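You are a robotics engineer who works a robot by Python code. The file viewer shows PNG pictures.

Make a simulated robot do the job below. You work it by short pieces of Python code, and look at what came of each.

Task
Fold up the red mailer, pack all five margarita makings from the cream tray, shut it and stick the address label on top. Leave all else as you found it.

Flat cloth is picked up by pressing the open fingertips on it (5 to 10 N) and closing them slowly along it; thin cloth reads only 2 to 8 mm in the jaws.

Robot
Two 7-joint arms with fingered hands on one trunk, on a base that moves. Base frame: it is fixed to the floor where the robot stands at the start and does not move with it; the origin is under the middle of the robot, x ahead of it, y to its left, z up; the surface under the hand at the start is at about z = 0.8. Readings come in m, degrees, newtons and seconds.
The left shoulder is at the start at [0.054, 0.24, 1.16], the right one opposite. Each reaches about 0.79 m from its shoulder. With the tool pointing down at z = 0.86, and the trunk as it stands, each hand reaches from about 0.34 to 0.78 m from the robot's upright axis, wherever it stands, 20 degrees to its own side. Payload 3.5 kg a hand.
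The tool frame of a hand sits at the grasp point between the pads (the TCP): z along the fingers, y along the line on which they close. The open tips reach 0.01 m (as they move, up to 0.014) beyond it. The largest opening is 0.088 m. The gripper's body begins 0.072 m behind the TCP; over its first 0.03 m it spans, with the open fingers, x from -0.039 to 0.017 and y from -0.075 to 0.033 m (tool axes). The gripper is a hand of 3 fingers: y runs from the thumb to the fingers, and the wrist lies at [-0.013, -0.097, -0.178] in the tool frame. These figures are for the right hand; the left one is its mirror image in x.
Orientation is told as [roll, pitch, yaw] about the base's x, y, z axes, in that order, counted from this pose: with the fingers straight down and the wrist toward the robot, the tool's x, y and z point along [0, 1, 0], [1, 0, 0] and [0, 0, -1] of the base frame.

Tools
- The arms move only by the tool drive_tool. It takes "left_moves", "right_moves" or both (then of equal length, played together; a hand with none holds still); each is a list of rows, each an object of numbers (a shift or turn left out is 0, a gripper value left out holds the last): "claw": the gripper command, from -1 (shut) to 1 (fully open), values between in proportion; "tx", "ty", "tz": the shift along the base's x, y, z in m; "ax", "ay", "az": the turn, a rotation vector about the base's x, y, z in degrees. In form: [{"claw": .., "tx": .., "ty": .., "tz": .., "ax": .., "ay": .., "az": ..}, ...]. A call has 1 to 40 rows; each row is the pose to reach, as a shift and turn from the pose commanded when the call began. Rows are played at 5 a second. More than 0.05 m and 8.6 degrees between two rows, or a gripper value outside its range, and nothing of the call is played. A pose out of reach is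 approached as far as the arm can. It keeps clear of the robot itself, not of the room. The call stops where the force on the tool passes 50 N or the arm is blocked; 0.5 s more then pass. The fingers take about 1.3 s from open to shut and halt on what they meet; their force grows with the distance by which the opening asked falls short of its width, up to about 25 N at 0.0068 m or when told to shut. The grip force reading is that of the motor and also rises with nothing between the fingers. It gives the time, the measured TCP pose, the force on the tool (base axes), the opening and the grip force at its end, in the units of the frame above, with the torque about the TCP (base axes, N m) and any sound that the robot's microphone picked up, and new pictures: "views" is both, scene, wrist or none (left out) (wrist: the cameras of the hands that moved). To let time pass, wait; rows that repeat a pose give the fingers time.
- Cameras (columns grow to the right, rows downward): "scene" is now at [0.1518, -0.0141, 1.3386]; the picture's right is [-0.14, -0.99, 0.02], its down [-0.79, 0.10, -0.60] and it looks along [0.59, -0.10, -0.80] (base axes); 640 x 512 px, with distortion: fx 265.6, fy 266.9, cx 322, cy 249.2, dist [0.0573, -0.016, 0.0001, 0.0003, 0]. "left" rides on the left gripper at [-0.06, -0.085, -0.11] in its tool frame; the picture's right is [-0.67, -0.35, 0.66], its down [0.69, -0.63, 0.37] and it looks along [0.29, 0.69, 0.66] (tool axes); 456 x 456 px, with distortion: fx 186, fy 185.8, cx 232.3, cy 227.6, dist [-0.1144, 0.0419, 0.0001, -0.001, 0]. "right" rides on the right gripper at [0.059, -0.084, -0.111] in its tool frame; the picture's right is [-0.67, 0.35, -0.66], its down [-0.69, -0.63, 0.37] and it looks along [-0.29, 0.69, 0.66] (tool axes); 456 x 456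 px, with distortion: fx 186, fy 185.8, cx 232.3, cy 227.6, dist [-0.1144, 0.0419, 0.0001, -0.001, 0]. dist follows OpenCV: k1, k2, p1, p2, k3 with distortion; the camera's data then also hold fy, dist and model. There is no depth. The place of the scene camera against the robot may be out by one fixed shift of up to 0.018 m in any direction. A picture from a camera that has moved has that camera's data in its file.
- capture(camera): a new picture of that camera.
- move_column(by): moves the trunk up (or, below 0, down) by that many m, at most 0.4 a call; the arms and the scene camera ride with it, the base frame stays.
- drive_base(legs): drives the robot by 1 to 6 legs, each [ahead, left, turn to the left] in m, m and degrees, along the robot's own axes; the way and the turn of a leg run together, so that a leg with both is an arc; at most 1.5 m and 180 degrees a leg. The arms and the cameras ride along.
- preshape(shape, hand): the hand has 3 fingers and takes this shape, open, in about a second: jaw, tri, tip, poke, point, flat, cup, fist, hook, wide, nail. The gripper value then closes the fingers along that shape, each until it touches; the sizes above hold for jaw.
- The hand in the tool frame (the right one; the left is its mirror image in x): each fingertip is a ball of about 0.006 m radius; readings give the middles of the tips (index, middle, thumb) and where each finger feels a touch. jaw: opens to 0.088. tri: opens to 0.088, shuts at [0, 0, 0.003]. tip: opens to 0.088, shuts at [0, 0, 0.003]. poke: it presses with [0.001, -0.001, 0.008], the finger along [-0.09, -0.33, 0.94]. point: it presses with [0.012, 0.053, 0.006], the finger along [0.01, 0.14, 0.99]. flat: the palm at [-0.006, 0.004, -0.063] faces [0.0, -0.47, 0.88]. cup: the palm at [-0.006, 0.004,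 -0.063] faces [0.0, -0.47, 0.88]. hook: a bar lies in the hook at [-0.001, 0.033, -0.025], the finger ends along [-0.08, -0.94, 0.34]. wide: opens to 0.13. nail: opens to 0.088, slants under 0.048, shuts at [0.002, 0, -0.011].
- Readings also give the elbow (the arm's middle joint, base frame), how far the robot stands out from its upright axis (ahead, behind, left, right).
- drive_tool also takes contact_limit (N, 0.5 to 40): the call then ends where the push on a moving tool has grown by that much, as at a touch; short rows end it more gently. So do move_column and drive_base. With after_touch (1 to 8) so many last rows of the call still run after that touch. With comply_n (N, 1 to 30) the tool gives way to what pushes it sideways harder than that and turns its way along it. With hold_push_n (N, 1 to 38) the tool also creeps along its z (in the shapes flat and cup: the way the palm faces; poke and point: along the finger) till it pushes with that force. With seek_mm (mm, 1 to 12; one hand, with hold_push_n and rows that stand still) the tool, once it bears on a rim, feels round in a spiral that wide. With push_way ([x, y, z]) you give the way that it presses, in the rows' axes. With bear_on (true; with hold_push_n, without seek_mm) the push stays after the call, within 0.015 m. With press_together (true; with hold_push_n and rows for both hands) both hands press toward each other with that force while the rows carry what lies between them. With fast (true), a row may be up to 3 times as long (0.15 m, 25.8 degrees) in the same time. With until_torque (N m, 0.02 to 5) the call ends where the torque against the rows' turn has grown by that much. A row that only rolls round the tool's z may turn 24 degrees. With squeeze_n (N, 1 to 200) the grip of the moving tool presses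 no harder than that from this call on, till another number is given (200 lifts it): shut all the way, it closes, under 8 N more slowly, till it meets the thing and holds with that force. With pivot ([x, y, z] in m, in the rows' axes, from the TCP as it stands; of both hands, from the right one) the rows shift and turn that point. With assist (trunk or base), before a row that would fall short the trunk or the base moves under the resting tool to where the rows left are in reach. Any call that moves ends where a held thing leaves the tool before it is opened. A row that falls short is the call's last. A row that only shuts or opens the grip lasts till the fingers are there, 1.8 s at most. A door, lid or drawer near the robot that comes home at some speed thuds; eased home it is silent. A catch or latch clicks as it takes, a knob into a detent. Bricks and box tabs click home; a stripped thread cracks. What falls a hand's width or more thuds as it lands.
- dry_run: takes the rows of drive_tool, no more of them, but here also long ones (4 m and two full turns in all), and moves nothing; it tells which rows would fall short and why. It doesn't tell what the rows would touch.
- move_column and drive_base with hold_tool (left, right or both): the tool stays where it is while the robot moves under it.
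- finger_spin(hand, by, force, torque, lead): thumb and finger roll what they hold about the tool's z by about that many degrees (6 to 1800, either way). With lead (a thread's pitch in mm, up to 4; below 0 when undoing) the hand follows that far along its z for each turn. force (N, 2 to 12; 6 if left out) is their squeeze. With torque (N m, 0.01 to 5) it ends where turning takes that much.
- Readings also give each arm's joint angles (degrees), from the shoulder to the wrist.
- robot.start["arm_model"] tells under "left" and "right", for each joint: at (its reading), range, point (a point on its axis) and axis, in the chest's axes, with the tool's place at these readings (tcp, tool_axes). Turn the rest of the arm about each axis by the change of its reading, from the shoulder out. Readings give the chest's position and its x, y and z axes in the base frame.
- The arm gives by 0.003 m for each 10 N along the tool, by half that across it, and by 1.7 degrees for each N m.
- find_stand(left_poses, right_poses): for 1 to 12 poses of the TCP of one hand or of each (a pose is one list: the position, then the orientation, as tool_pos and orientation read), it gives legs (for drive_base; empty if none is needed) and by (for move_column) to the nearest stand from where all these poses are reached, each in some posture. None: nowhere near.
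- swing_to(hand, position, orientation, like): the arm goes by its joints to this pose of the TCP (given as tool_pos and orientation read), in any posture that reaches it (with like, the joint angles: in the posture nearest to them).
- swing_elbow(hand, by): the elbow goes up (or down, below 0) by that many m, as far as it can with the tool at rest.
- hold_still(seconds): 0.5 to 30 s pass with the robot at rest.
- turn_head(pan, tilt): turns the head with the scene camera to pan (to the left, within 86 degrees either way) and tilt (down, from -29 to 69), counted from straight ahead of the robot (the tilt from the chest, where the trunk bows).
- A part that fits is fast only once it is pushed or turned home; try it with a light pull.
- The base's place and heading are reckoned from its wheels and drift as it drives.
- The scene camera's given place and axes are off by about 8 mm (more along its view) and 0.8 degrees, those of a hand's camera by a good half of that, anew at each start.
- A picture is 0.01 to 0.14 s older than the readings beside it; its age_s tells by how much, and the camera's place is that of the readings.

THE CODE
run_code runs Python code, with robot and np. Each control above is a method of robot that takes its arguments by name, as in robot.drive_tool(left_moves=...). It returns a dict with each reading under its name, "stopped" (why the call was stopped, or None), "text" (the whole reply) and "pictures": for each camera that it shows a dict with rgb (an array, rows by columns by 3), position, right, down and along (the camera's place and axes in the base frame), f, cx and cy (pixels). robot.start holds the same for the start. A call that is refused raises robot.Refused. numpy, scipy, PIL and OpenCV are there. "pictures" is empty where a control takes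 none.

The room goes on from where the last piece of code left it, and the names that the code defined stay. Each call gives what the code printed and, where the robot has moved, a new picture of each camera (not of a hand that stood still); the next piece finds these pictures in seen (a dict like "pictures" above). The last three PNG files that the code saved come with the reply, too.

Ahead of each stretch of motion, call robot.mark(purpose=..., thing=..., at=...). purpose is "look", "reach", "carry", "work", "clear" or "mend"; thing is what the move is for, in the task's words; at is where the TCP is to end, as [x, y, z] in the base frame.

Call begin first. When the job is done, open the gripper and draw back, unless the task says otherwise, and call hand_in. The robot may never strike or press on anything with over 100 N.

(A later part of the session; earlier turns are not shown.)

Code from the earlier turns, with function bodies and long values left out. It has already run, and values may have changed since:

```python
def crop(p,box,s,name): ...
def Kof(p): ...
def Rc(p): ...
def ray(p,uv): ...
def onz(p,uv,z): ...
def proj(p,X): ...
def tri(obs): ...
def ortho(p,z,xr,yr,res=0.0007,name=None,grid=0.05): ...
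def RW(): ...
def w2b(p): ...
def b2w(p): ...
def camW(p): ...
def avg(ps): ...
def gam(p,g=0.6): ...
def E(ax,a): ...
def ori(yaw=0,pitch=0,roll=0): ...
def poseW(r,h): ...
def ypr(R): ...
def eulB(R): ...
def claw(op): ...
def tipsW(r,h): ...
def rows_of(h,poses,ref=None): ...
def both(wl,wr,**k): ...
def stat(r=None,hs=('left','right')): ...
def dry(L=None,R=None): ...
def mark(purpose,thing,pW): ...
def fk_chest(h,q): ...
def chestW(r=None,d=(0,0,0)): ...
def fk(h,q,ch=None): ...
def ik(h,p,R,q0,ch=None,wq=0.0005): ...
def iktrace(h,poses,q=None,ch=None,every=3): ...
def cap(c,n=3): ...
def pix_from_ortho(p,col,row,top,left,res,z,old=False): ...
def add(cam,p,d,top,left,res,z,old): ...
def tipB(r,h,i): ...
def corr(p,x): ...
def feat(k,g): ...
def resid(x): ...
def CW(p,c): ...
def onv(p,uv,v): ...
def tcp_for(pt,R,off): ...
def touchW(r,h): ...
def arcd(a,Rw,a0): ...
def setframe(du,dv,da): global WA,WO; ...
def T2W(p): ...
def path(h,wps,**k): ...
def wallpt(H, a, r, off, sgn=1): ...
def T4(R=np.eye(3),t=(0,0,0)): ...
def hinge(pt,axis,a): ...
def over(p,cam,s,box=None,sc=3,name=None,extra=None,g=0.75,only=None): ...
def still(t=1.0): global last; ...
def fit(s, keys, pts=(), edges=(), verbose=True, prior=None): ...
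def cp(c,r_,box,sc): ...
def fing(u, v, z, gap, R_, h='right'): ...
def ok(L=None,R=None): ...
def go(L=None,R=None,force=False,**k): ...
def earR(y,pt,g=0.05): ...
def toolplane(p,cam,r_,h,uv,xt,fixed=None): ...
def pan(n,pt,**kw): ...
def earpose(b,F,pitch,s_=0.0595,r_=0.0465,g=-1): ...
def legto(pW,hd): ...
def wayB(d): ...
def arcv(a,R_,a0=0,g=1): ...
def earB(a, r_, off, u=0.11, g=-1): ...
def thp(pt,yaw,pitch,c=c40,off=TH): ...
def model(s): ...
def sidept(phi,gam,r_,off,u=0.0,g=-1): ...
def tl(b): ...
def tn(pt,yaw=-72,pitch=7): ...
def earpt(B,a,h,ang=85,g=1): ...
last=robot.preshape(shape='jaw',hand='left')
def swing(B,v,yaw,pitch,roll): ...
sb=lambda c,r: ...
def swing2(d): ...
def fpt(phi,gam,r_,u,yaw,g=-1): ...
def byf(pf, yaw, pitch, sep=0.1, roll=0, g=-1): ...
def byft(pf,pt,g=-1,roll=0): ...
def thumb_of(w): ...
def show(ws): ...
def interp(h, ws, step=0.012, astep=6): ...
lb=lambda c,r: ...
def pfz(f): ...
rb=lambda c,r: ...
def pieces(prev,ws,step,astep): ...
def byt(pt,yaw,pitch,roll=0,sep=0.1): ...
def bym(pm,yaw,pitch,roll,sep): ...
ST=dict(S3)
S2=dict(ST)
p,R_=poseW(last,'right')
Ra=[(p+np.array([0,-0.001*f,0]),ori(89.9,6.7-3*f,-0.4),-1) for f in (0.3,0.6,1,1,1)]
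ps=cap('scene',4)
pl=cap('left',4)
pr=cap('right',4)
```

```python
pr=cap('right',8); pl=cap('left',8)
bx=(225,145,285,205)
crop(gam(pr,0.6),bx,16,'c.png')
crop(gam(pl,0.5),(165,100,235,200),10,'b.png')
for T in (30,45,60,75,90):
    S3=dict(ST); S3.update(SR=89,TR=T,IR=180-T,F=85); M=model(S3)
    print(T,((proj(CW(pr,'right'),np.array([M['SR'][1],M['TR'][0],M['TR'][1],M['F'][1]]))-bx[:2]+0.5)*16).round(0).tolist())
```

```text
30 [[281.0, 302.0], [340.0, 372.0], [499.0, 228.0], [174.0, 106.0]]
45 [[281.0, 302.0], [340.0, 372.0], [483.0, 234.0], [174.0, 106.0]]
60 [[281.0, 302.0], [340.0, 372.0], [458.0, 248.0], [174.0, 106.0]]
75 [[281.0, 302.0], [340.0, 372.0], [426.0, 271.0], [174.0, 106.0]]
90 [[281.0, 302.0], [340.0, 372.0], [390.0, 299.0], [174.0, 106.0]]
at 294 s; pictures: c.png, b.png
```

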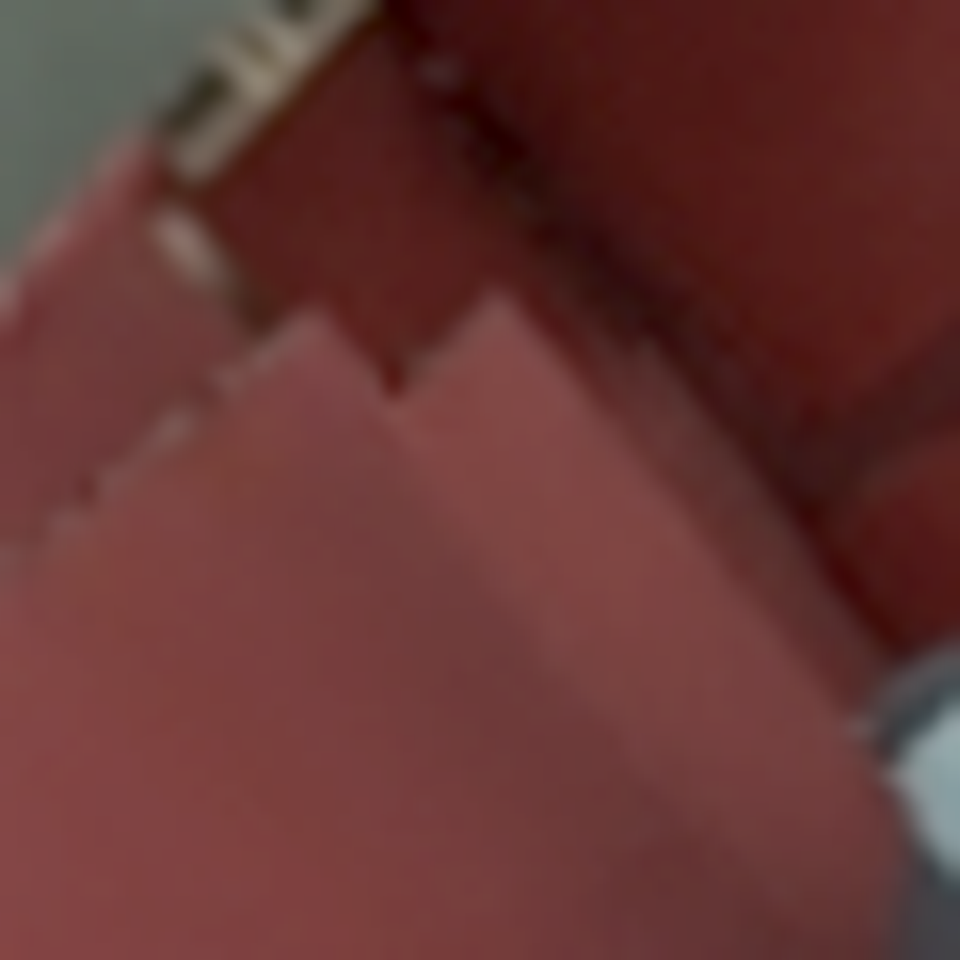

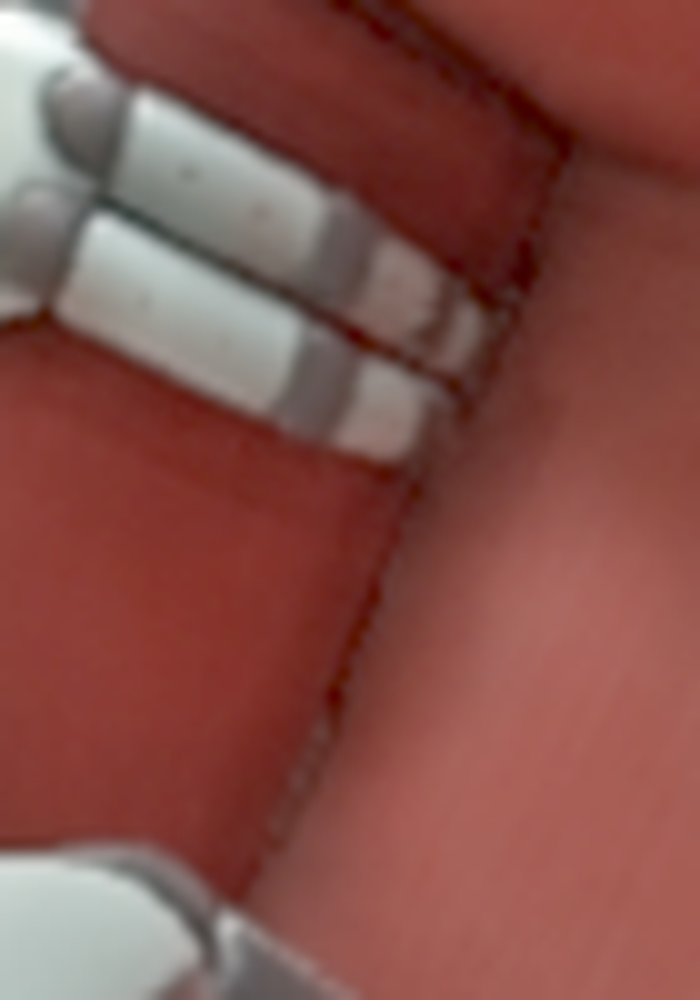

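```python
p,R_=poseW(last,'right')
Ra=[(p+np.array([0,0,0]),ori(89.5,4.2-1.5*f,-0.7),-1) for f in (0.2,0.5,0.8,1,1,1)]
mark('work','right side wall of the mailer',Ra[-1][0])
go(R=Ra,squeeze_n=8,hold_push_n=38,push_way=[0,0,-1]); still(0.5); stat(hs=('left','right')); print(tipsW(last,'right'),touchW(last,'right'),last['right_fingertips'])
pr=cap('right',6); pl=cap('left',6)
crop(gam(pr,0.6),bx,16,'c.png')
crop(gam(pl,0.5),(165,100,235,200),10,'b.png')
```

```text
t 295.2 stopped: None
  right W [-0.0337 -0.1229  0.8115] ypr [89.8  2.7 -0.5] F [-0.6 -3.7 36.6] gap 0.0157 grip 8.6
  > left_mean force: [2.78, 1.05, 12.63]
  > left_still pressing with: 13
  > left_touch: [[-0.0055, 0.0006, 0.0016], [0.0098, -0.0003, 0.003], [0.0012, -0.0028, 0.0005]]
  > right_mean force: [-0.96, -4.4, 37.15]
  > right_touch: [[0.0053, 0.0043, 0.0012], -, [0.001, -0.0066, 0.0016]]
  > right joints allow a turn about the tool's z of: [130.0, -200.0]
t 295.7 {'left': array([ 2.  ,  0.8 , 13.19]), 'right': array([-0.43, -3.62, 36.32])} torque R [-0.21   0.008 -0.03 ]
t 295.7 stopped: None
  left W [0.0282 0.1196 0.8504] ypr [-94.9  -4.7  14.3] F [ 2.4  0.3 13.3] gap 0.001 grip 23.9
  right W [-0.034  -0.1228  0.8114] ypr [89.8  2.6 -0.4] F [-0.7 -3.3 35.5] gap 0.0158 grip 7.7
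  > left_mean force: [1.97, 0.87, 13.19]
  > left_still pressing with: 13
  > left_touch: [[-0.0051, 0.0015, 0.0027], [0.0102, -0.0007, 0.0036], [0.0015, -0.0029, 0.0008]]
  > right_mean force: [-0.3, -3.63, 36.32]
  > right_touch: [[0.0051, 0.0041, 0.0008], -, [-0.0001, -0.005, 0.0007]]
[[-0.0389 -0.1138  0.81  ]
 [-0.0255 -0.1108  0.8099]
 [-0.0341 -0.132   0.8103]] [array([-0.0391, -0.1186,  0.8108]), None, array([-0.0339, -0.1277,  0.8105])] [[0.005, 0.0089, 0.0018], [-0.0084, 0.0119, 0.0021], [0.0001, -0.0093, 0.0007]]
at 296 s; pictures: scene, c.png, b.png
```

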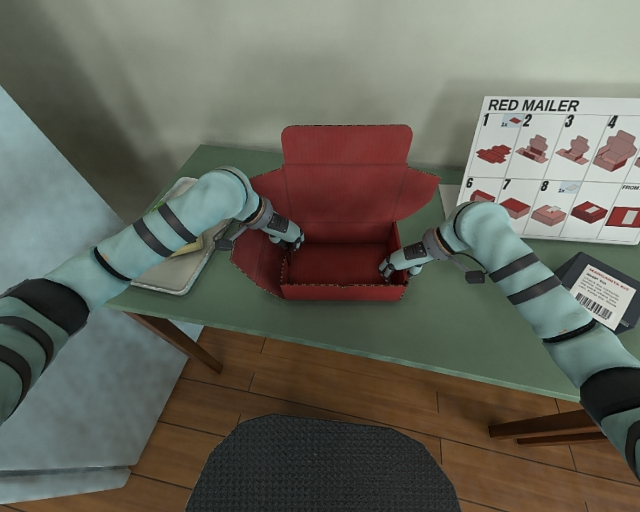

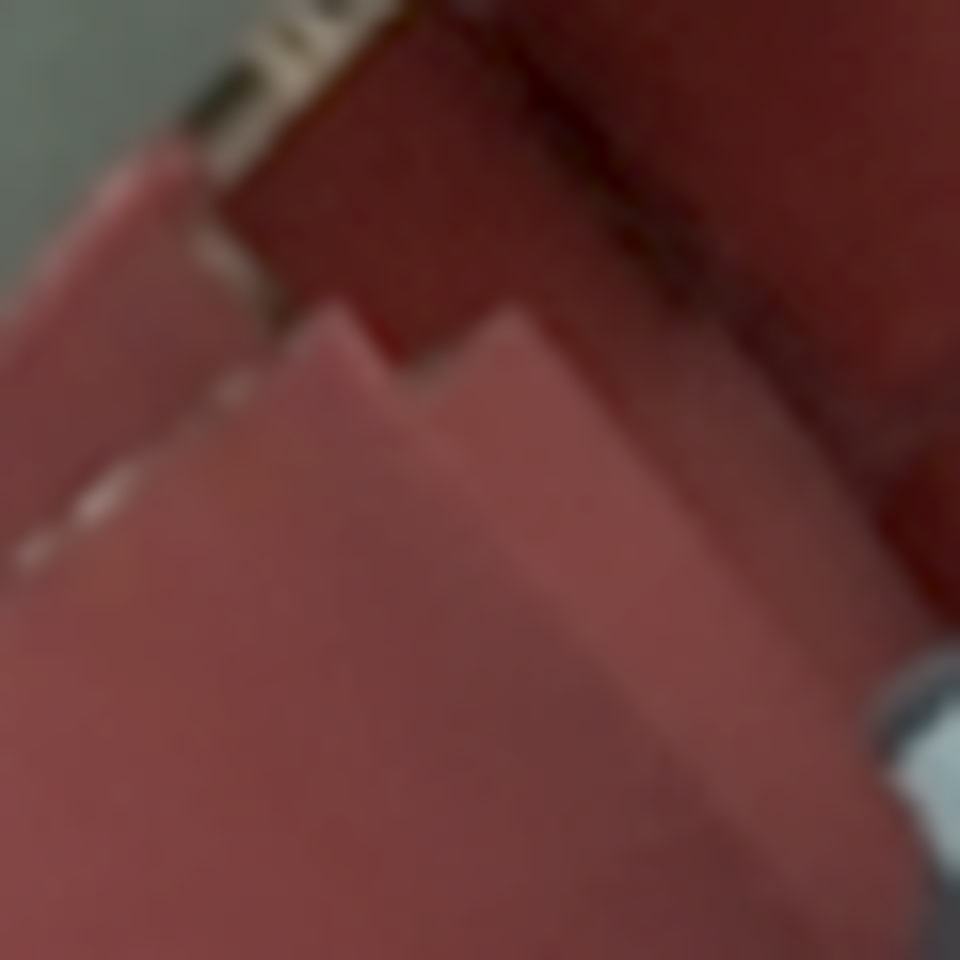

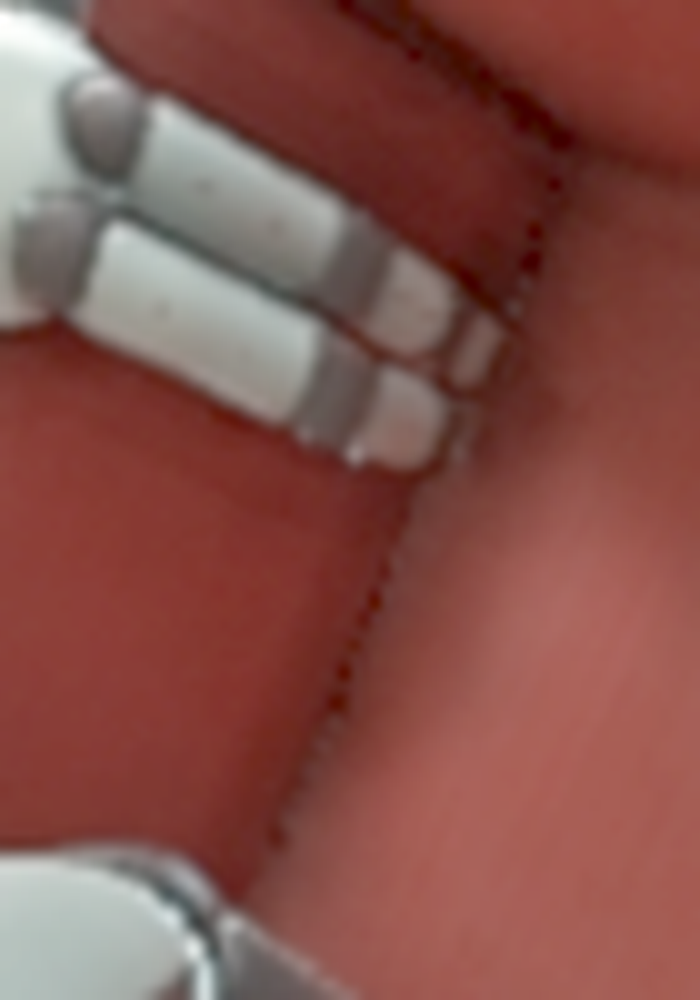

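```python
for T in (45,60,75,90):
    S3=dict(ST); S3.update(SR=89,TR=T,IR=180-T,F=85); M=model(S3)
    q=((proj(CW(pr,'right'),np.array([M['SR'][1],M['TR'][0],M['TR'][1],M['F'][1]]))-bx[:2]+0.5)*16).round(0); print(T,q.tolist(),q[2]-q[1])
print(last['text'])
ps=cap('scene',8)
crop(gam(ps,0.55),(365,215,425,310),10,'a.png')
crop(gam(pl,0.5),(140,70,230,200),8,'b.png')
```

```text
45 [[327.0, 303.0], [386.0, 374.0], [534.0, 233.0], [220.0, 101.0]] [ 148. -141.]
60 [[327.0, 303.0], [386.0, 374.0], [509.0, 247.0], [220.0, 101.0]] [ 123. -127.]
75 [[327.0, 303.0], [386.0, 374.0], [476.0, 269.0], [220.0, 101.0]] [  90. -105.]
90 [[327.0, 303.0], [386.0, 374.0], [439.0, 297.0], [220.0, 101.0]] [ 53. -77.]
time: 295.7
left_tool_pos: [0.568, 0.2716, 0.8504]
left_orientation: [14.3, 4.7, -92.8]
left_ft_force: [2.4, 0.4, 13.3]
left_mean force: [1.97, 0.87, 13.19]
left_still pressing with: 13
left_wrist_torque: [-0.01, -0.04, 0.02]
left_finger_gap: 0.001
left_finger_force: 23.9
left_shape: jaw
left_fingertips: [[-0.0043, 0.0035, 0.0022], [0.0102, 0.0036, 0.002], [-0.0003, -0.0062, 0.0011]]
left_touch: [[-0.0051, 0.0015, 0.0027], [0.0102, -0.0007, 0.0036], [0.0015, -0.0029, 0.0008]]
left_joint angles: [45.8, 40.9, -37.4, 96.1, 93.8, -81.6, -27.6]
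left_elbow: [0.336, 0.5533, 0.9972]
right_tool_pos: [0.5146, 0.0271, 0.8114]
right_orientation: [-0.4, -2.6, 91.9]
right_ft_force: [-0.6, -3.3, 35.5]
right_mean force: [-0.3, -3.63, 36.32]
right_wrist_torque: [-0.21, 0.0, -0.03]
right_finger_gap: 0.0158
right_finger_force: 7.7
right_shape: jaw
right_fingertips: [[0.005, 0.0089, 0.0018], [-0.0084, 0.0119, 0.0021], [0.0001, -0.0093, 0.0007]]
right_touch: [[0.0051, 0.0041, 0.0008], -, [-0.0001, -0.005, 0.0007]]
right_joint angles: [37.0, 31.1, -24.8, 88.8, 105.8, -99.0, -30.7]
right_elbow: [0.2756, -0.2025, 0.947]
trunk travel left (down, up): [-0.24, 0.215]
robot x, y, heading: [0.0617, 0.1709, -2.4]
stands out: [0.54, 0.25, 0.47, 0.438]
chest position: [0.0629, 0.1713, 1.1646]
chest axes: [[0.9918, -0.0423, -0.1208], [0.0425, 0.9991, -0.0005], [0.1207, -0.0046, 0.9927]]
head pan, tilt: [6.1, 46.1]
at 296 s; pictures: a.png, b.png
```

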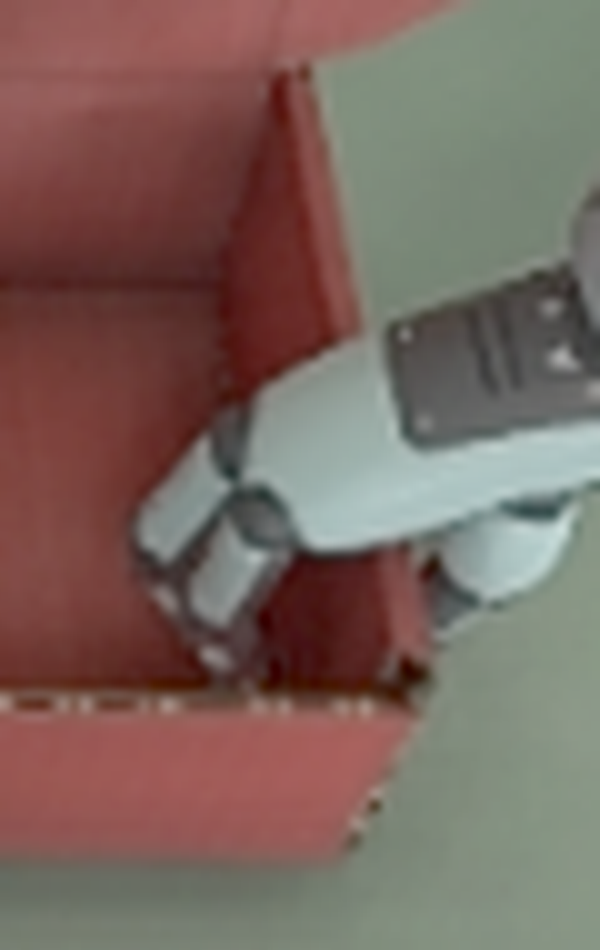

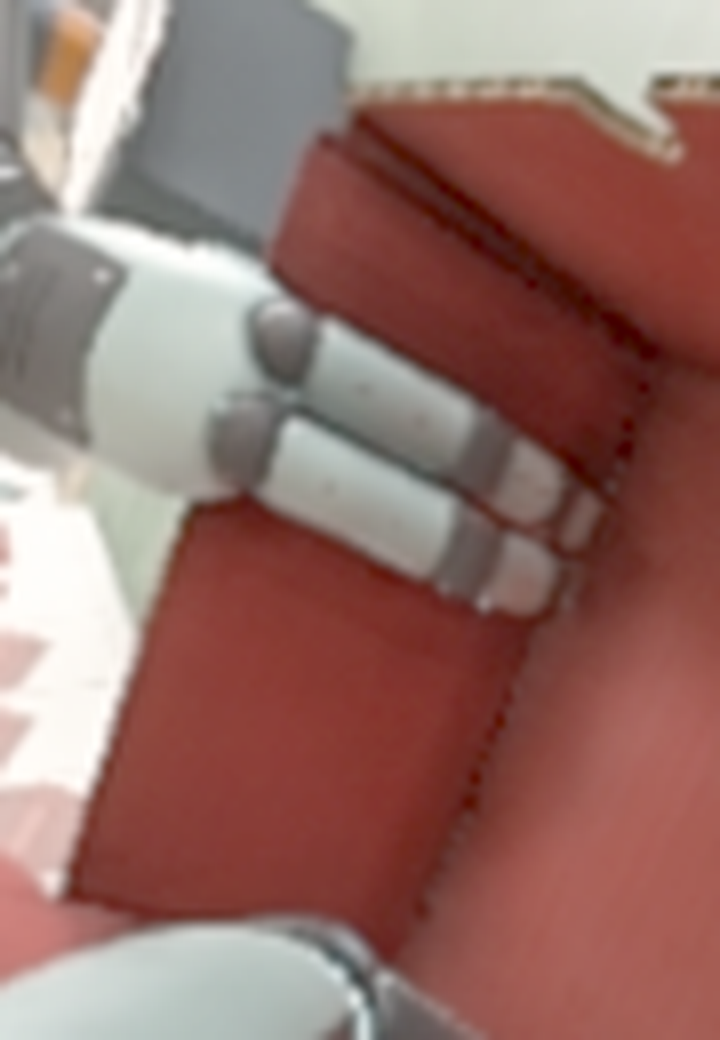

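```python
p,R_=poseW(last,'right')
Ra=[(p+np.array([0,-0.0008*f,-0.0025*f]),ori(89.8,2.6+5.5*f,-0.4)) for f in (0.25,0.5,0.75,1,1)]
mark('work','right side wall of the mailer',Ra[-1][0])
go(R=Ra,contact_limit=10); still(0.5); stat(hs=('left','right')); print(tipsW(last,'right'),touchW(last,'right'),last['right_fingertips'])
pr=cap('right',6); pl=cap('left',6)
crop(gam(pr,0.6),bx,16,'c.png')
crop(gam(pl,0.5),(165,100,235,200),10,'b.png')
for T in (60,75,90):
    S3=dict(ST); S3.update(SR=89,TR=T,IR=180-T,F=85); M=model(S3)
    q=((proj(CW(pr,'right'),np.array([M['SR'][1],M['TR'][0],M['TR'][1],M['F'][1]]))-bx[:2]+0.5)*16).round(0); print(T,q.tolist(),q[2]-q[1])
```

```text
t 297.1 stopped: stopped in row 5 (right hand): the held thing left the tool; the commanded pose is now the measured one
  right W [-0.0314 -0.123   0.8155] ypr [89.3  5.3 -0.9] F [ 1.1 -1.2  6.3] gap 0.0134 grip 8.3
  > left_still pressing with: 13
  > left_touch: [[-0.005, 0.0012, 0.0022], [0.0091, -0.0005, 0.0019], [-0.0007, -0.0025, 0.0013]]
  > right_touch: [[0.0046, 0.0049, 0.002], -, [0.0012, -0.0069, 0.0031]]
  > right joints allow a turn about the tool's z of: [130.0, -200.0]
  > stopped in row 5 (right hand): the held thing left the tool; the commanded pose is now the measured one
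t 297.6 {'left': array([-2.18,  0.72, 13.01]), 'right': array([-0.21, -0.22,  6.91])} torque R [-0.44   0.016 -0.02 ]
t 297.6 stopped: None
  left W [0.0276 0.118  0.8511] ypr [-94.9  -4.6  14.1] F [-0.9  0.5 12.3] gap 0.0011 grip 23.8
  right W [-0.0313 -0.123   0.8156] ypr [89.4  5.4 -0.8] F [-0.2  0.1  7. ] gap 0.0118 grip 8.2
  > left_mean force: [-2.2, 0.64, 13.01]
  > left_still pressing with: 13
  > left_touch: [[-0.005, 0.0007, 0.002], [0.0086, -0.0012, 0.0019], [-0.0005, -0.0029, 0.0011]]
  > right_mean force: [-0.2, -0.23, 6.91]
  > right_touch: [[0.005, 0.0034, 0.0022], -, [0.0017, -0.0068, 0.0026]]
[[-0.0362 -0.1137  0.8149]
 [-0.0221 -0.1119  0.8151]
 [-0.0322 -0.1344  0.8123]] [array([-0.0362, -0.1193,  0.8137]), None, array([-0.033 , -0.1295,  0.8123])] [[0.005, 0.0091, 0.0015], [-0.009, 0.0111, 0.0017], [0.0008, -0.0117, 0.0022]]
60 [[270.0, 300.0], [328.0, 369.0], [444.0, 248.0], [162.0, 107.0]] [ 116. -121.]
75 [[270.0, 300.0], [328.0, 369.0], [412.0, 271.0], [162.0, 107.0]] [ 84. -98.]
90 [[270.0, 300.0], [328.0, 369.0], [375.0, 299.0], [162.0, 107.0]] [ 47. -70.]
at 298 s; pictures: scene, right, c.png, b.png
```

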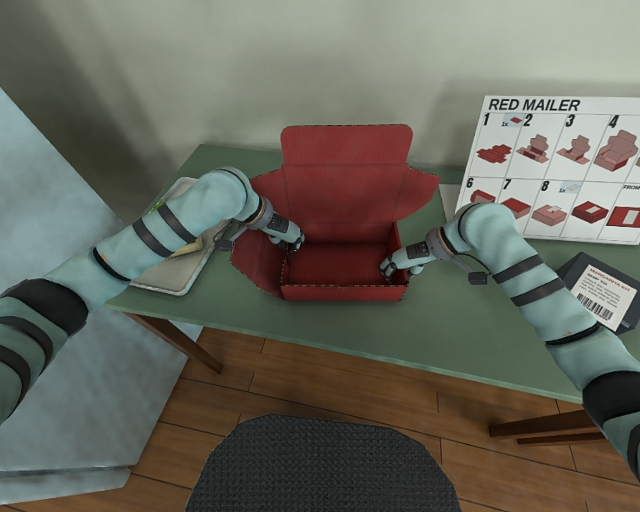

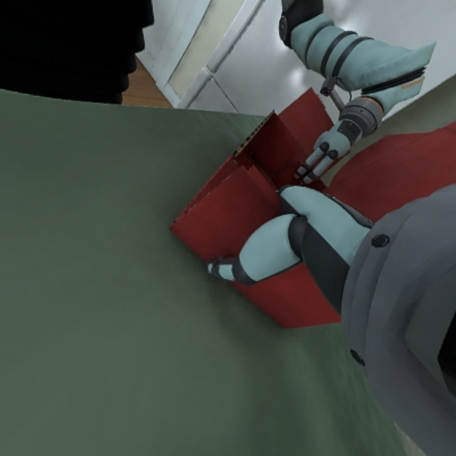

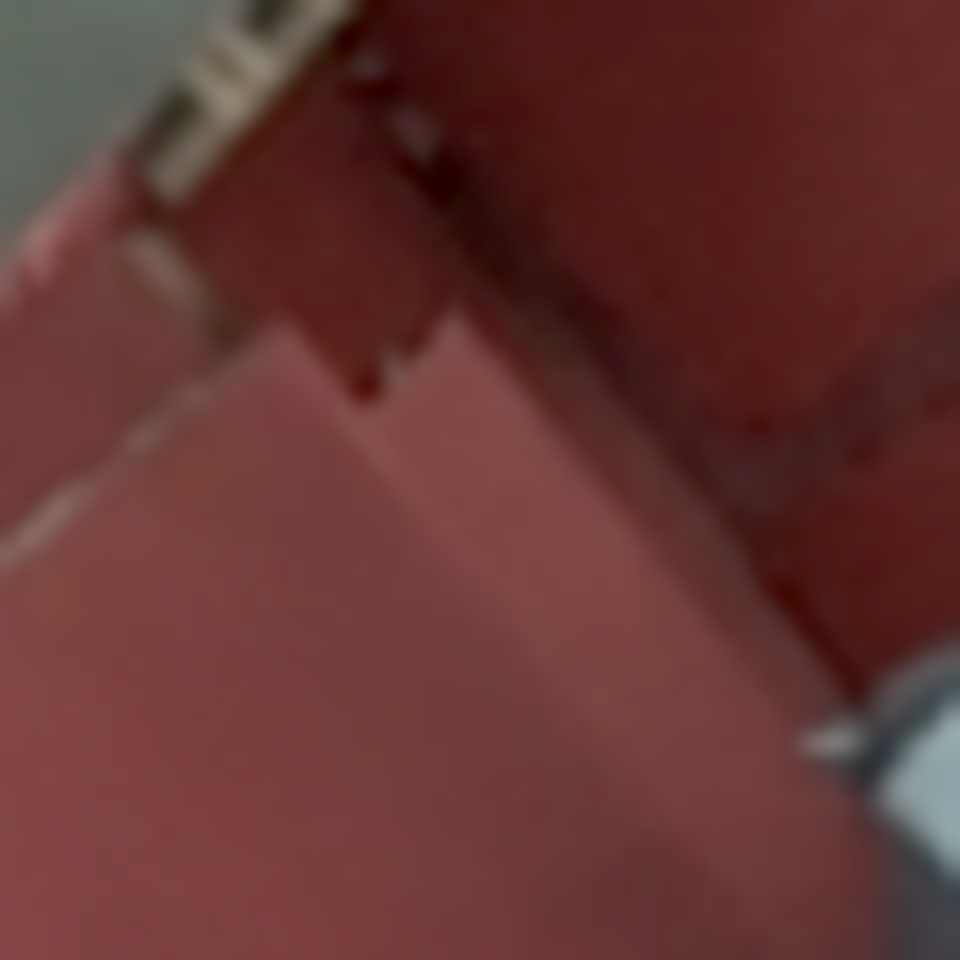

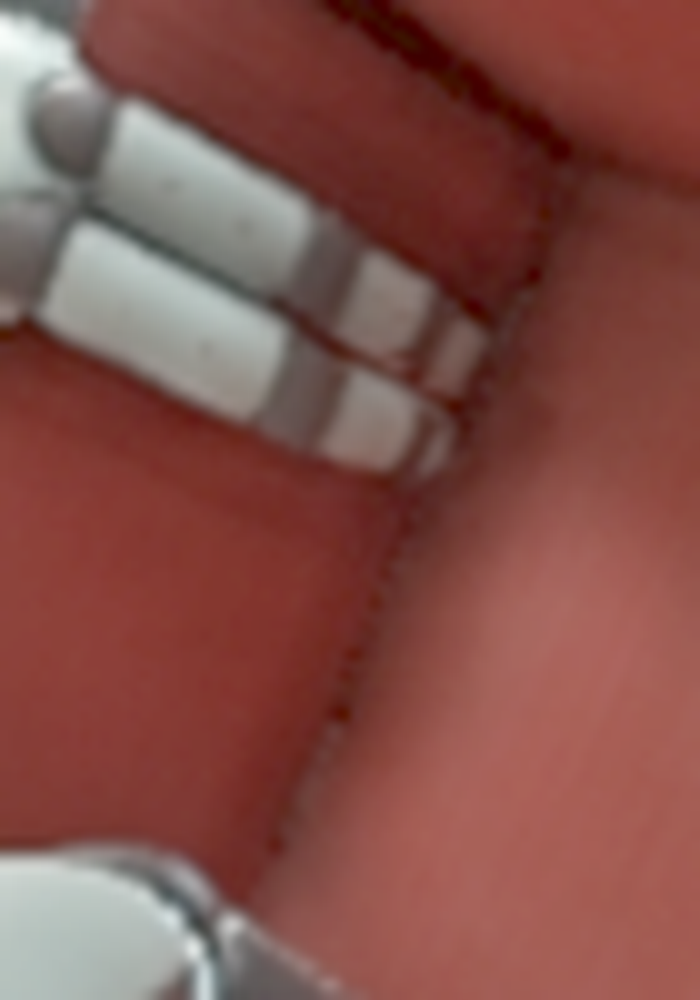

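```python
p,R_=poseW(last,'right')
Ra=[(p+np.array([0,-0.0005,0]),ori(89.5,4.5,-0.6),-1)]*5
mark('work','right side wall of the mailer',Ra[-1][0])
go(R=Ra,squeeze_n=24,hold_push_n=30,push_way=[0,0,-1],bear_on=True); still(0.5); stat(hs=('left','right')); print(tipsW(last,'right'),touchW(last,'right'))
pl=cap('left',6); ps=cap('scene',6); pr=cap('right',6)
S2=dict(ST); S2.update(SR=89,TR=72,IR=108,F=84.5,B=91)
over(ps,'scene',S2,box=(200,90,470,330),sc=4,name='a.png')
over(pl,'left',S2,box=(100,0,400,300),sc=3,name='b.png')
crop(gam(pr,0.6),bx,16,'c.png')
```

```text
t 298.8 stopped: None
  right W [-0.0319 -0.1229  0.8145] ypr [89.3  4.5 -0.4] F [-1.7 -3.6 30.6] gap 0.0099 grip 24.3
  > left_mean force: [0.57, 0.77, 12.84]
  > left_still pressing with: 13
  > left_touch: [[-0.0053, 0.0009, 0.002], [0.0095, -0.0017, 0.0019], [0.0001, -0.0042, 0.0005]]
  > right_mean force: [-2.46, -3.14, 27.94]
  > right_still pressing with: 30
  > right_touch: [[0.0006, 0.0027, -0.0001], [-0.0089, 0.0029, 0.0], [-0.0005, -0.007, 0.0019]]
  > right joints allow a turn about the tool's z of: [130.0, -200.0]
t 299.4 {'left': array([ 0.78,  0.9 , 13.13]), 'right': array([-1.7 , -3.72, 29.52])} torque R [-0.596  0.122  0.02 ]
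t 299.4 stopped: None
  left W [0.0272 0.1184 0.8511] ypr [-95.   -4.7  14.3] F [ 0.3  0.5 13.2] gap 0.0011 grip 24.2
  right W [-0.0318 -0.123   0.8145] ypr [89.4  4.2 -0.6] F [-2.6 -3.3 29.5] gap 0.0099 grip 23.9
  > left_mean force: [0.75, 0.93, 13.13]
  > left_still pressing with: 13
  > left_touch: [[-0.005, 0.0005, 0.0019], [0.0095, -0.0007, 0.0013], [0.0001, -0.0027, 0.0006]]
  > right_mean force: [-1.56, -3.78, 29.52]
  > right_still pressing with: 30
  > right_touch: [[0.0011, 0.0028, 0.0], [-0.0094, 0.0026, -0.0005], [0.0002, -0.0074, 0.002]]
[[-0.0334 -0.1168  0.8141]
 [-0.0229 -0.1158  0.8145]
 [-0.0322 -0.1329  0.811 ]] [array([-0.0329, -0.1202,  0.8147]), array([-0.0224, -0.1206,  0.8153]), array([-0.032 , -0.1303,  0.812 ])]
at 299 s; pictures: scene, a.png, b.png, c.png
```

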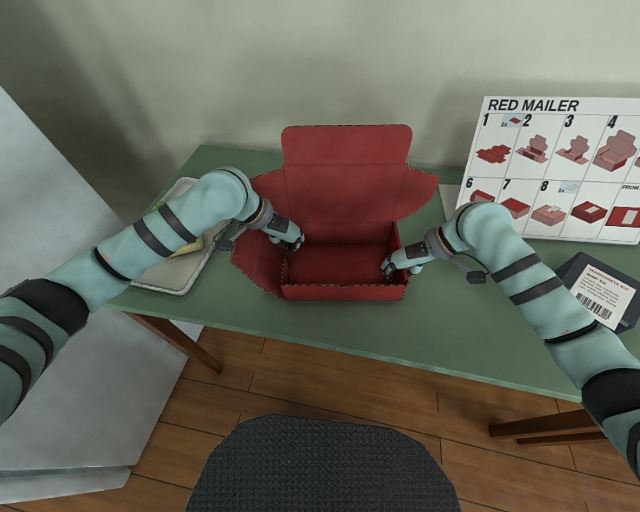

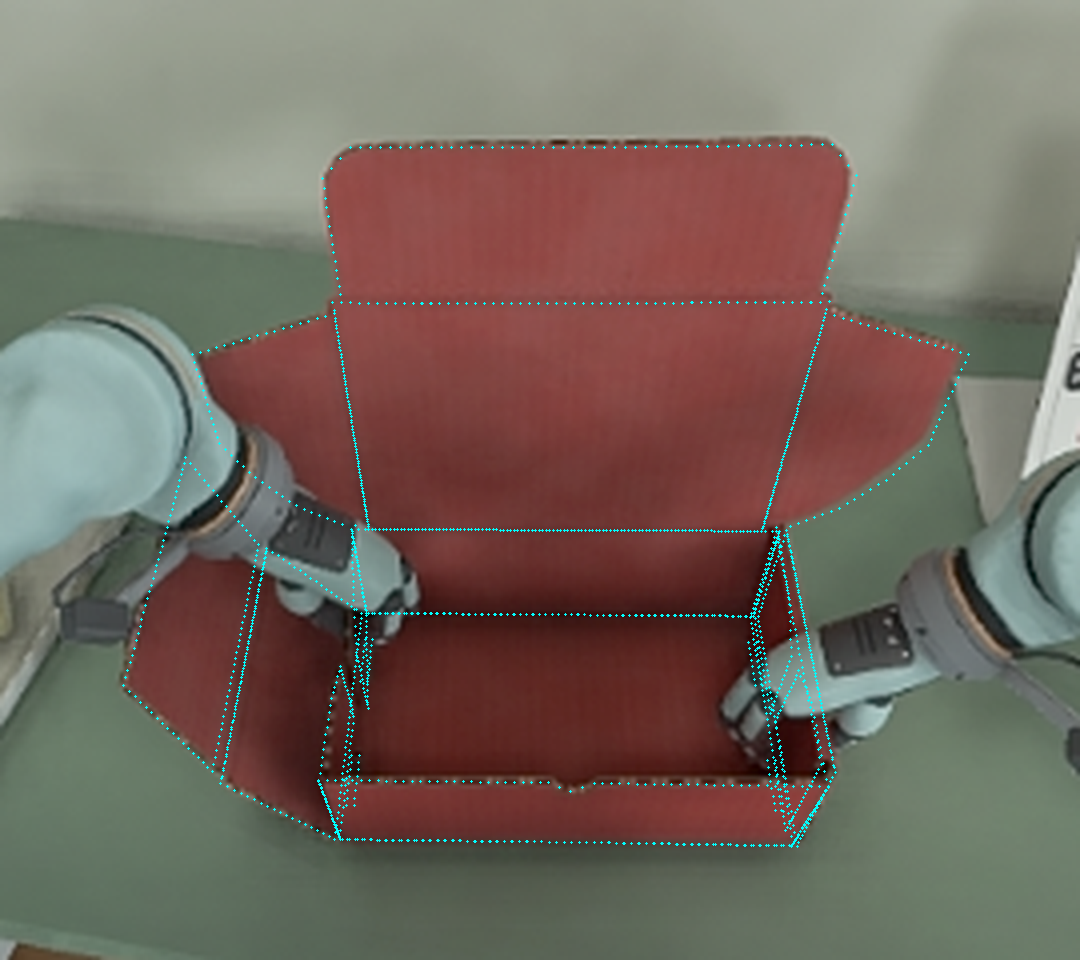

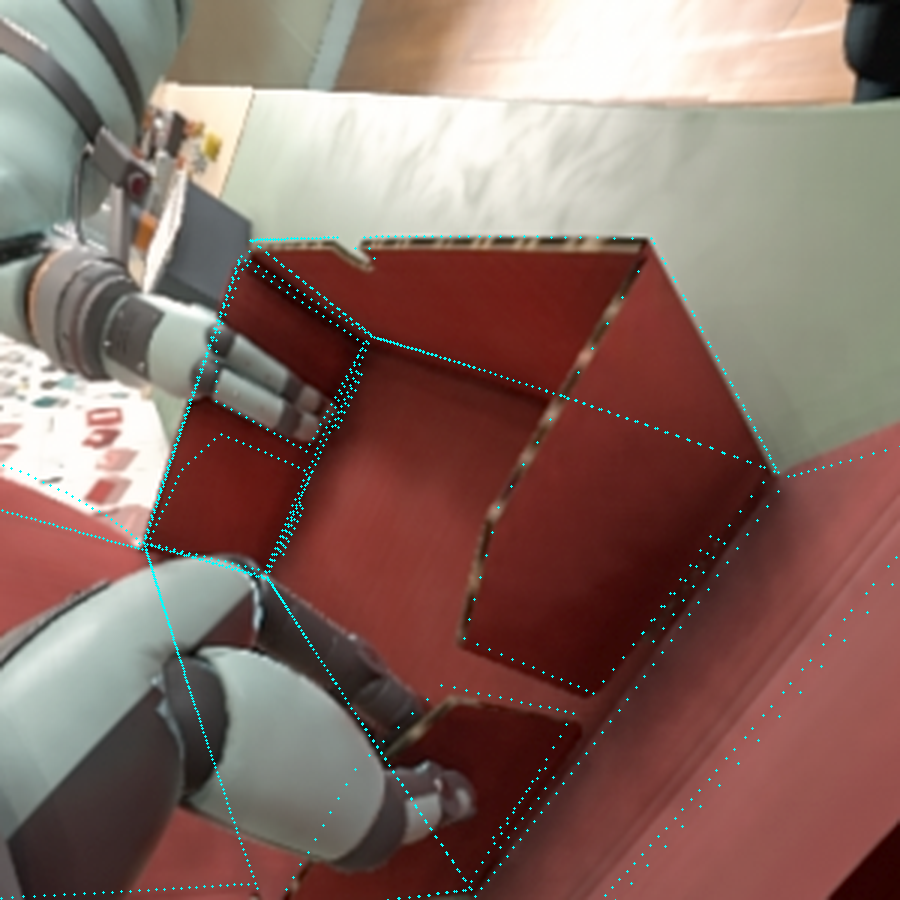

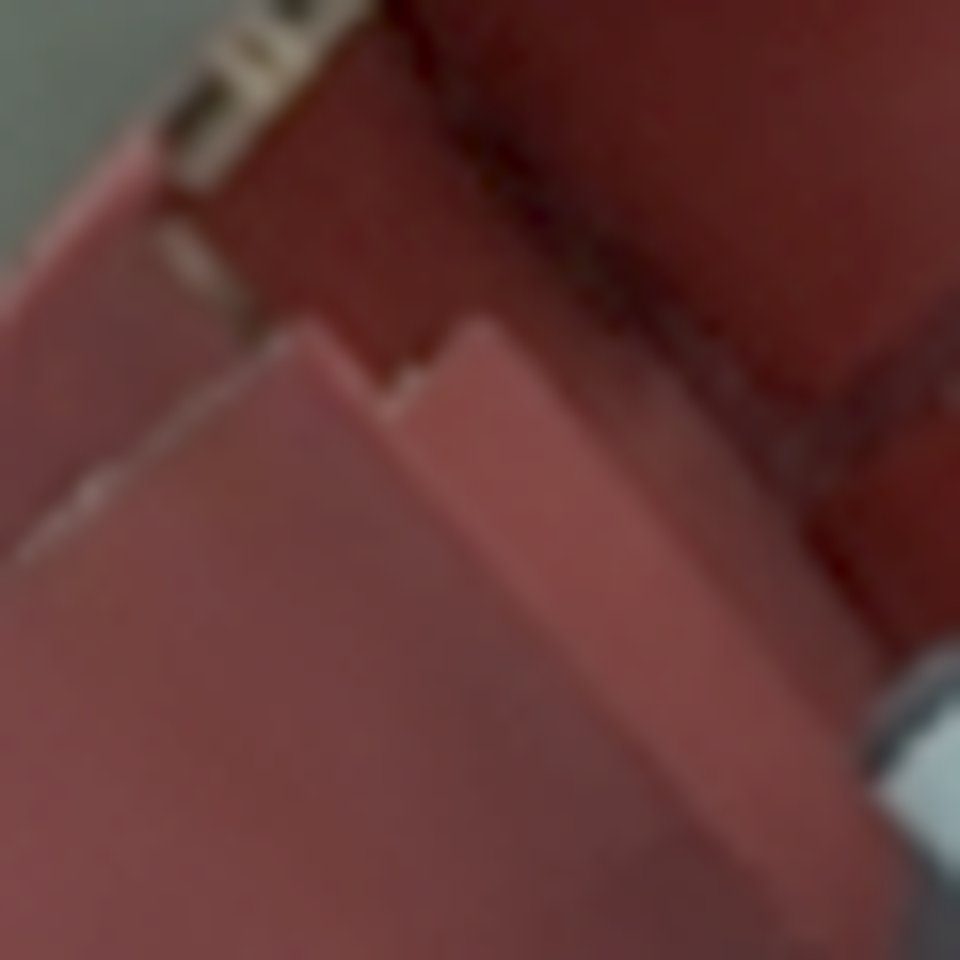

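```python
p,R_=poseW(last,'left')
L=[(p+np.array([0,0,0.003]),R_,-0.7),(p+np.array([0,0,0.006]),R_,-0.4),(p+np.array([-0.002,-0.001,0.022]),R_,-0.3),(p+np.array([-0.008,-0.004,0.046]),R_,-0.3)]
mark('clear','back-left ear of the mailer',L[-1][0])
go(L=L); still(0.5); stat(hs=('right',))
pl=cap('left',6); ps=cap('scene',6); pr=cap('right',6)
over(ps,'scene',S2,box=(200,90,470,330),sc=4,name='a.png')
over(pl,'left',S2,sc=2,name='b.png')
crop(gam(pr,0.6),bx,16,'c.png')
```

```text
t 301.2 stopped: None
  left W [0.0209 0.113  0.8901] ypr [-94.8  -4.9  14. ] F [0.6 0.9 0.5] gap 0.0298 grip 0.0
  > right_still pressing with: 30
  > right_touch: [[0.0011, 0.0028, 0.0001], [-0.0087, 0.0029, 0.0009], [-0.0001, -0.0059, 0.0025]]
  > left joints allow a turn about the tool's z of: [220.0, -140.0]
t 301.8 {'left': array([0.2 , 0.1 , 0.08]), 'right': array([-4.56, -5.68, 29.24])} torque R [-0.288  0.07  -0.03 ]
t 301.8 stopped: None
  right W [-0.0319 -0.1229  0.8131] ypr [89.5  4.9 -0.7] F [-4.5 -5.6 29.6] gap 0.0099 grip 23.9
  > left_mean force: [0.2, 0.11, 0.08]
  > right_mean force: [-4.35, -5.84, 29.24]
  > right_still pressing with: 30
  > right_touch: [[0.001, 0.0034, 0.0], [-0.0093, 0.0028, 0.0006], [0.0002, -0.0065, 0.0015]]
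at 302 s; pictures: scene, left, a.png, b.png, c.png
```

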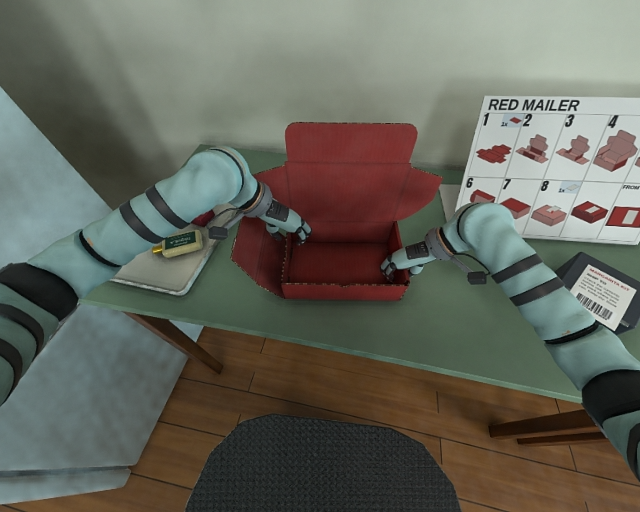

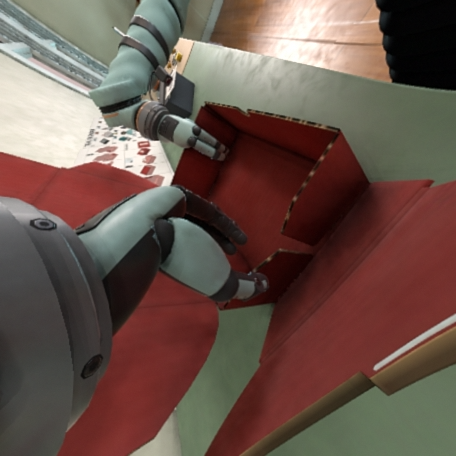

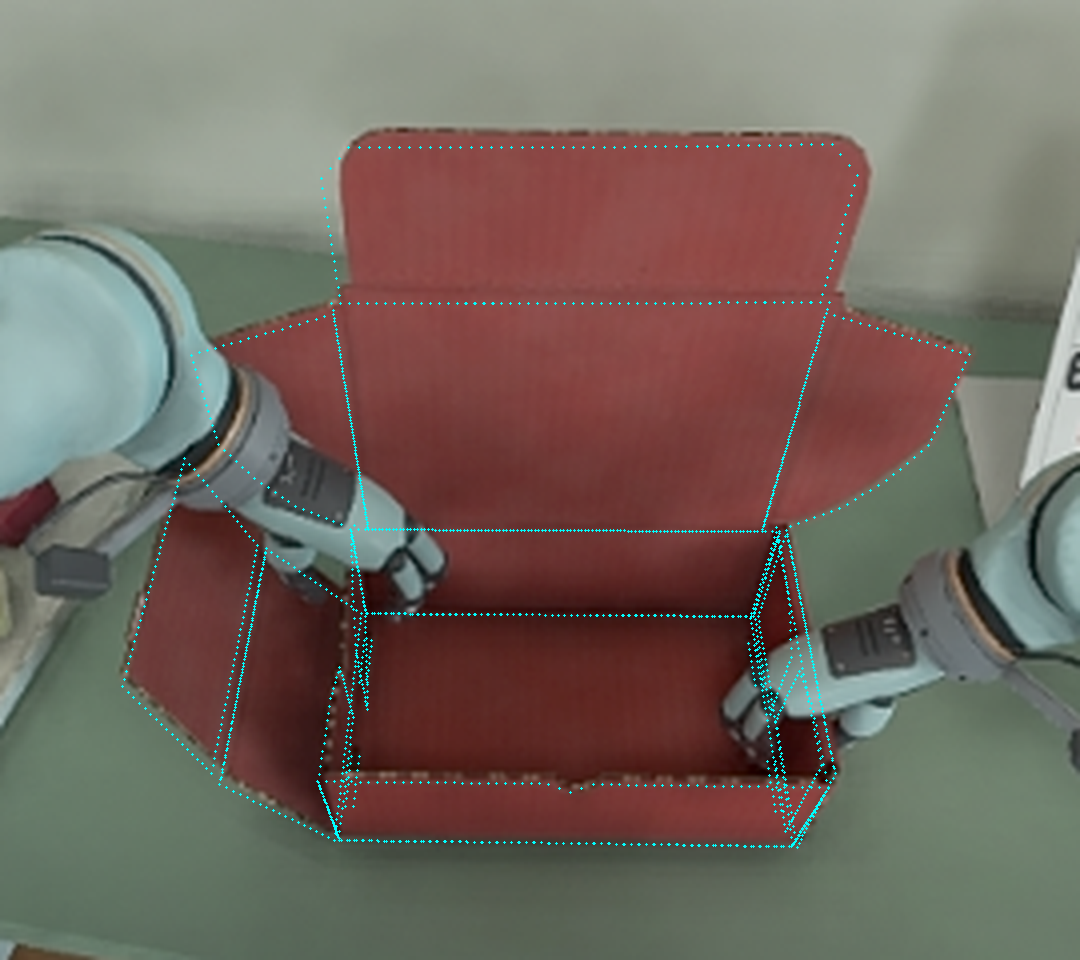

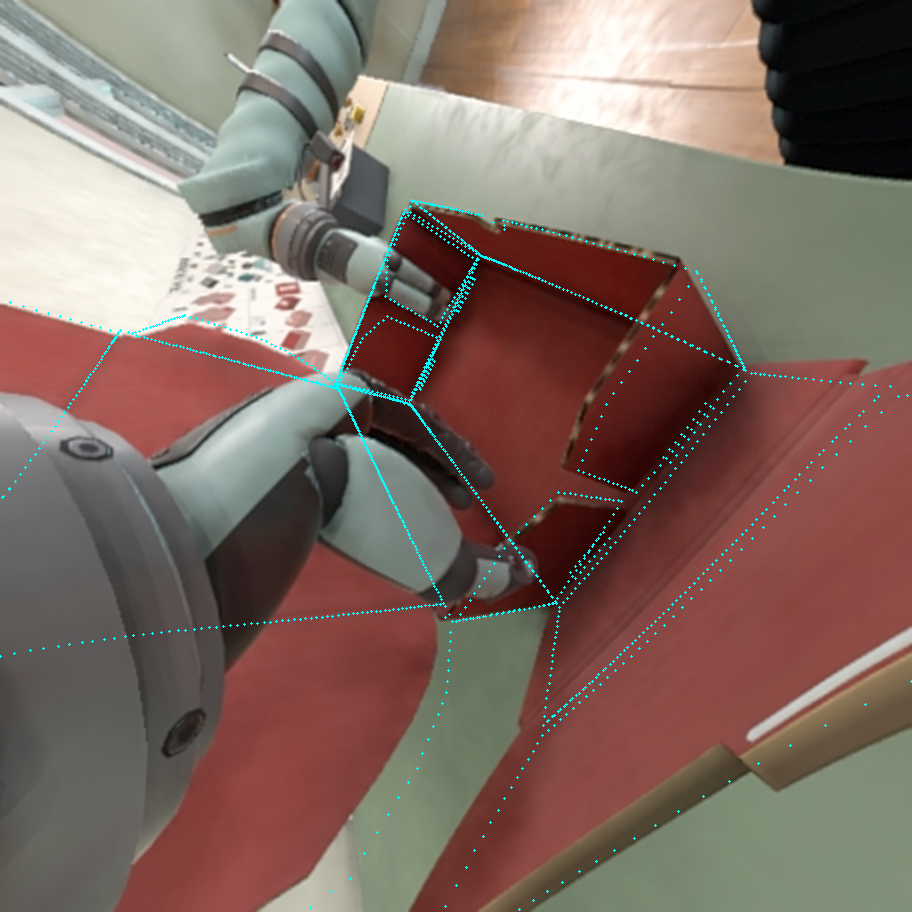

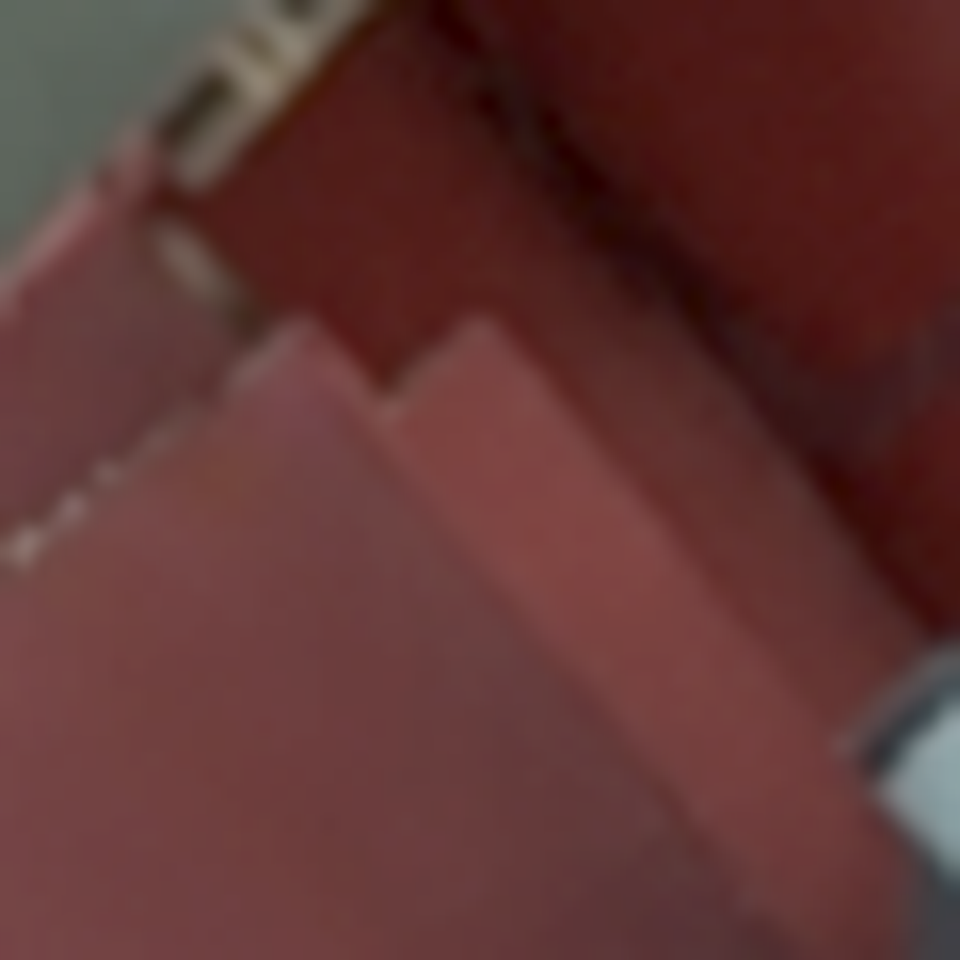

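```python
Rf=ori(-88,0,14)
w=[(np.array([-0.035,0.075,0.915]),ori(-92,-3,14),-0.3),(np.array([-0.095,0.0,0.905]),Rf,-0.3),(np.array([-0.112,-0.06,0.878]),Rf,-0.3),(np.array([-0.108,-0.076,0.868]),Rf,-0.3)]
mark('reach','front wall of the mailer',w[-1][0])
go(L=path('left',w,step=0.035)); print(tipsW(last,'left'))
p,R_=poseW(last,'left')
L=[(p+np.array([0.0045*i,0,0]),R_) for i in range(1,5)]
mark('work','front wall of the mailer',L[-1][0])
go(L=L,contact_limit=10); still(0.5); stat(hs=('left','right')); print(tipsW(last,'left'),touchW(last,'left'))
pl=cap('left',6); ps=cap('scene',6); pr=cap('right',6)
S2.update(F=89)
over(ps,'scene',S2,box=(200,90,470,330),sc=4,name='a.png')
over(pl,'left',S2,sc=2,name='b.png')
crop(gam(pr,0.6),bx,16,'c.png')
```

```text
t 303.9 stopped: None
  left W [-0.1099 -0.0747  0.8681] ypr [-87.9  -0.1  14. ] F [0.1 0.6 0.4] gap 0.0297 grip 0.0
  > right_still pressing with: 30
  > right_touch: [[0.0015, 0.0026, 0.0007], [-0.0087, 0.0038, 0.0011], [-0.0004, -0.0063, 0.0022]]
  > left joints allow a turn about the tool's z of: [260.0, -70.0]
[[-0.1141 -0.0956  0.8633]
 [-0.0993 -0.0948  0.8679]
 [-0.1105 -0.0529  0.8648]]
t 305.2 stopped: None
  left W [-0.0929 -0.0737  0.8696] ypr [-88.1  -0.   14. ] F [-3.8  0.1  0.8] gap 0.0302 grip 0.0
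  > left_touch: [-, [0.0126, 0.0217, 0.0094], -]
  > right_still pressing with: 30
  > right_touch: [[0.0004, 0.0042, 0.0017], [-0.0093, 0.0043, 0.0011], [0.0001, -0.0055, 0.0026]]
  > left joints allow a turn about the tool's z of: [250.0, -80.0]
t 305.7 {'left': array([-3.84, -1.34,  0.76]), 'right': array([-2.3 , -2.45, 28.6 ])} torque R [-0.327  0.082  0.01 ]
t 305.7 stopped: None
  left W [-0.0929 -0.0736  0.8695] ypr [-88.1  -0.   14. ] F [-3.9 -0.8  1.1] gap 0.0301 grip 0.2
  right W [-0.0307 -0.1236  0.8121] ypr [89.3  4.8 -0.6] F [-1.8 -2.9 29.4] gap 0.0105 grip 23.9
  > left_mean force: [-3.79, -1.48, 0.76]
  > left_touch: [-, [0.0123, 0.0206, 0.0093], -]
  > right_mean force: [-2.21, -2.53, 28.6]
  > right_still pressing with: 30
  > right_touch: [[0.0005, 0.0041, 0.0011], [-0.0091, 0.004, 0.0009], [-0.0003, -0.0062, 0.0017]]
[[-0.0972 -0.0946  0.8647]
 [-0.0827 -0.0957  0.8688]
 [-0.0935 -0.0518  0.8662]] [None, array([-0.0781, -0.0937,  0.8635]), None]
at 306 s; pictures: scene, left, a.png, b.png, c.png
```

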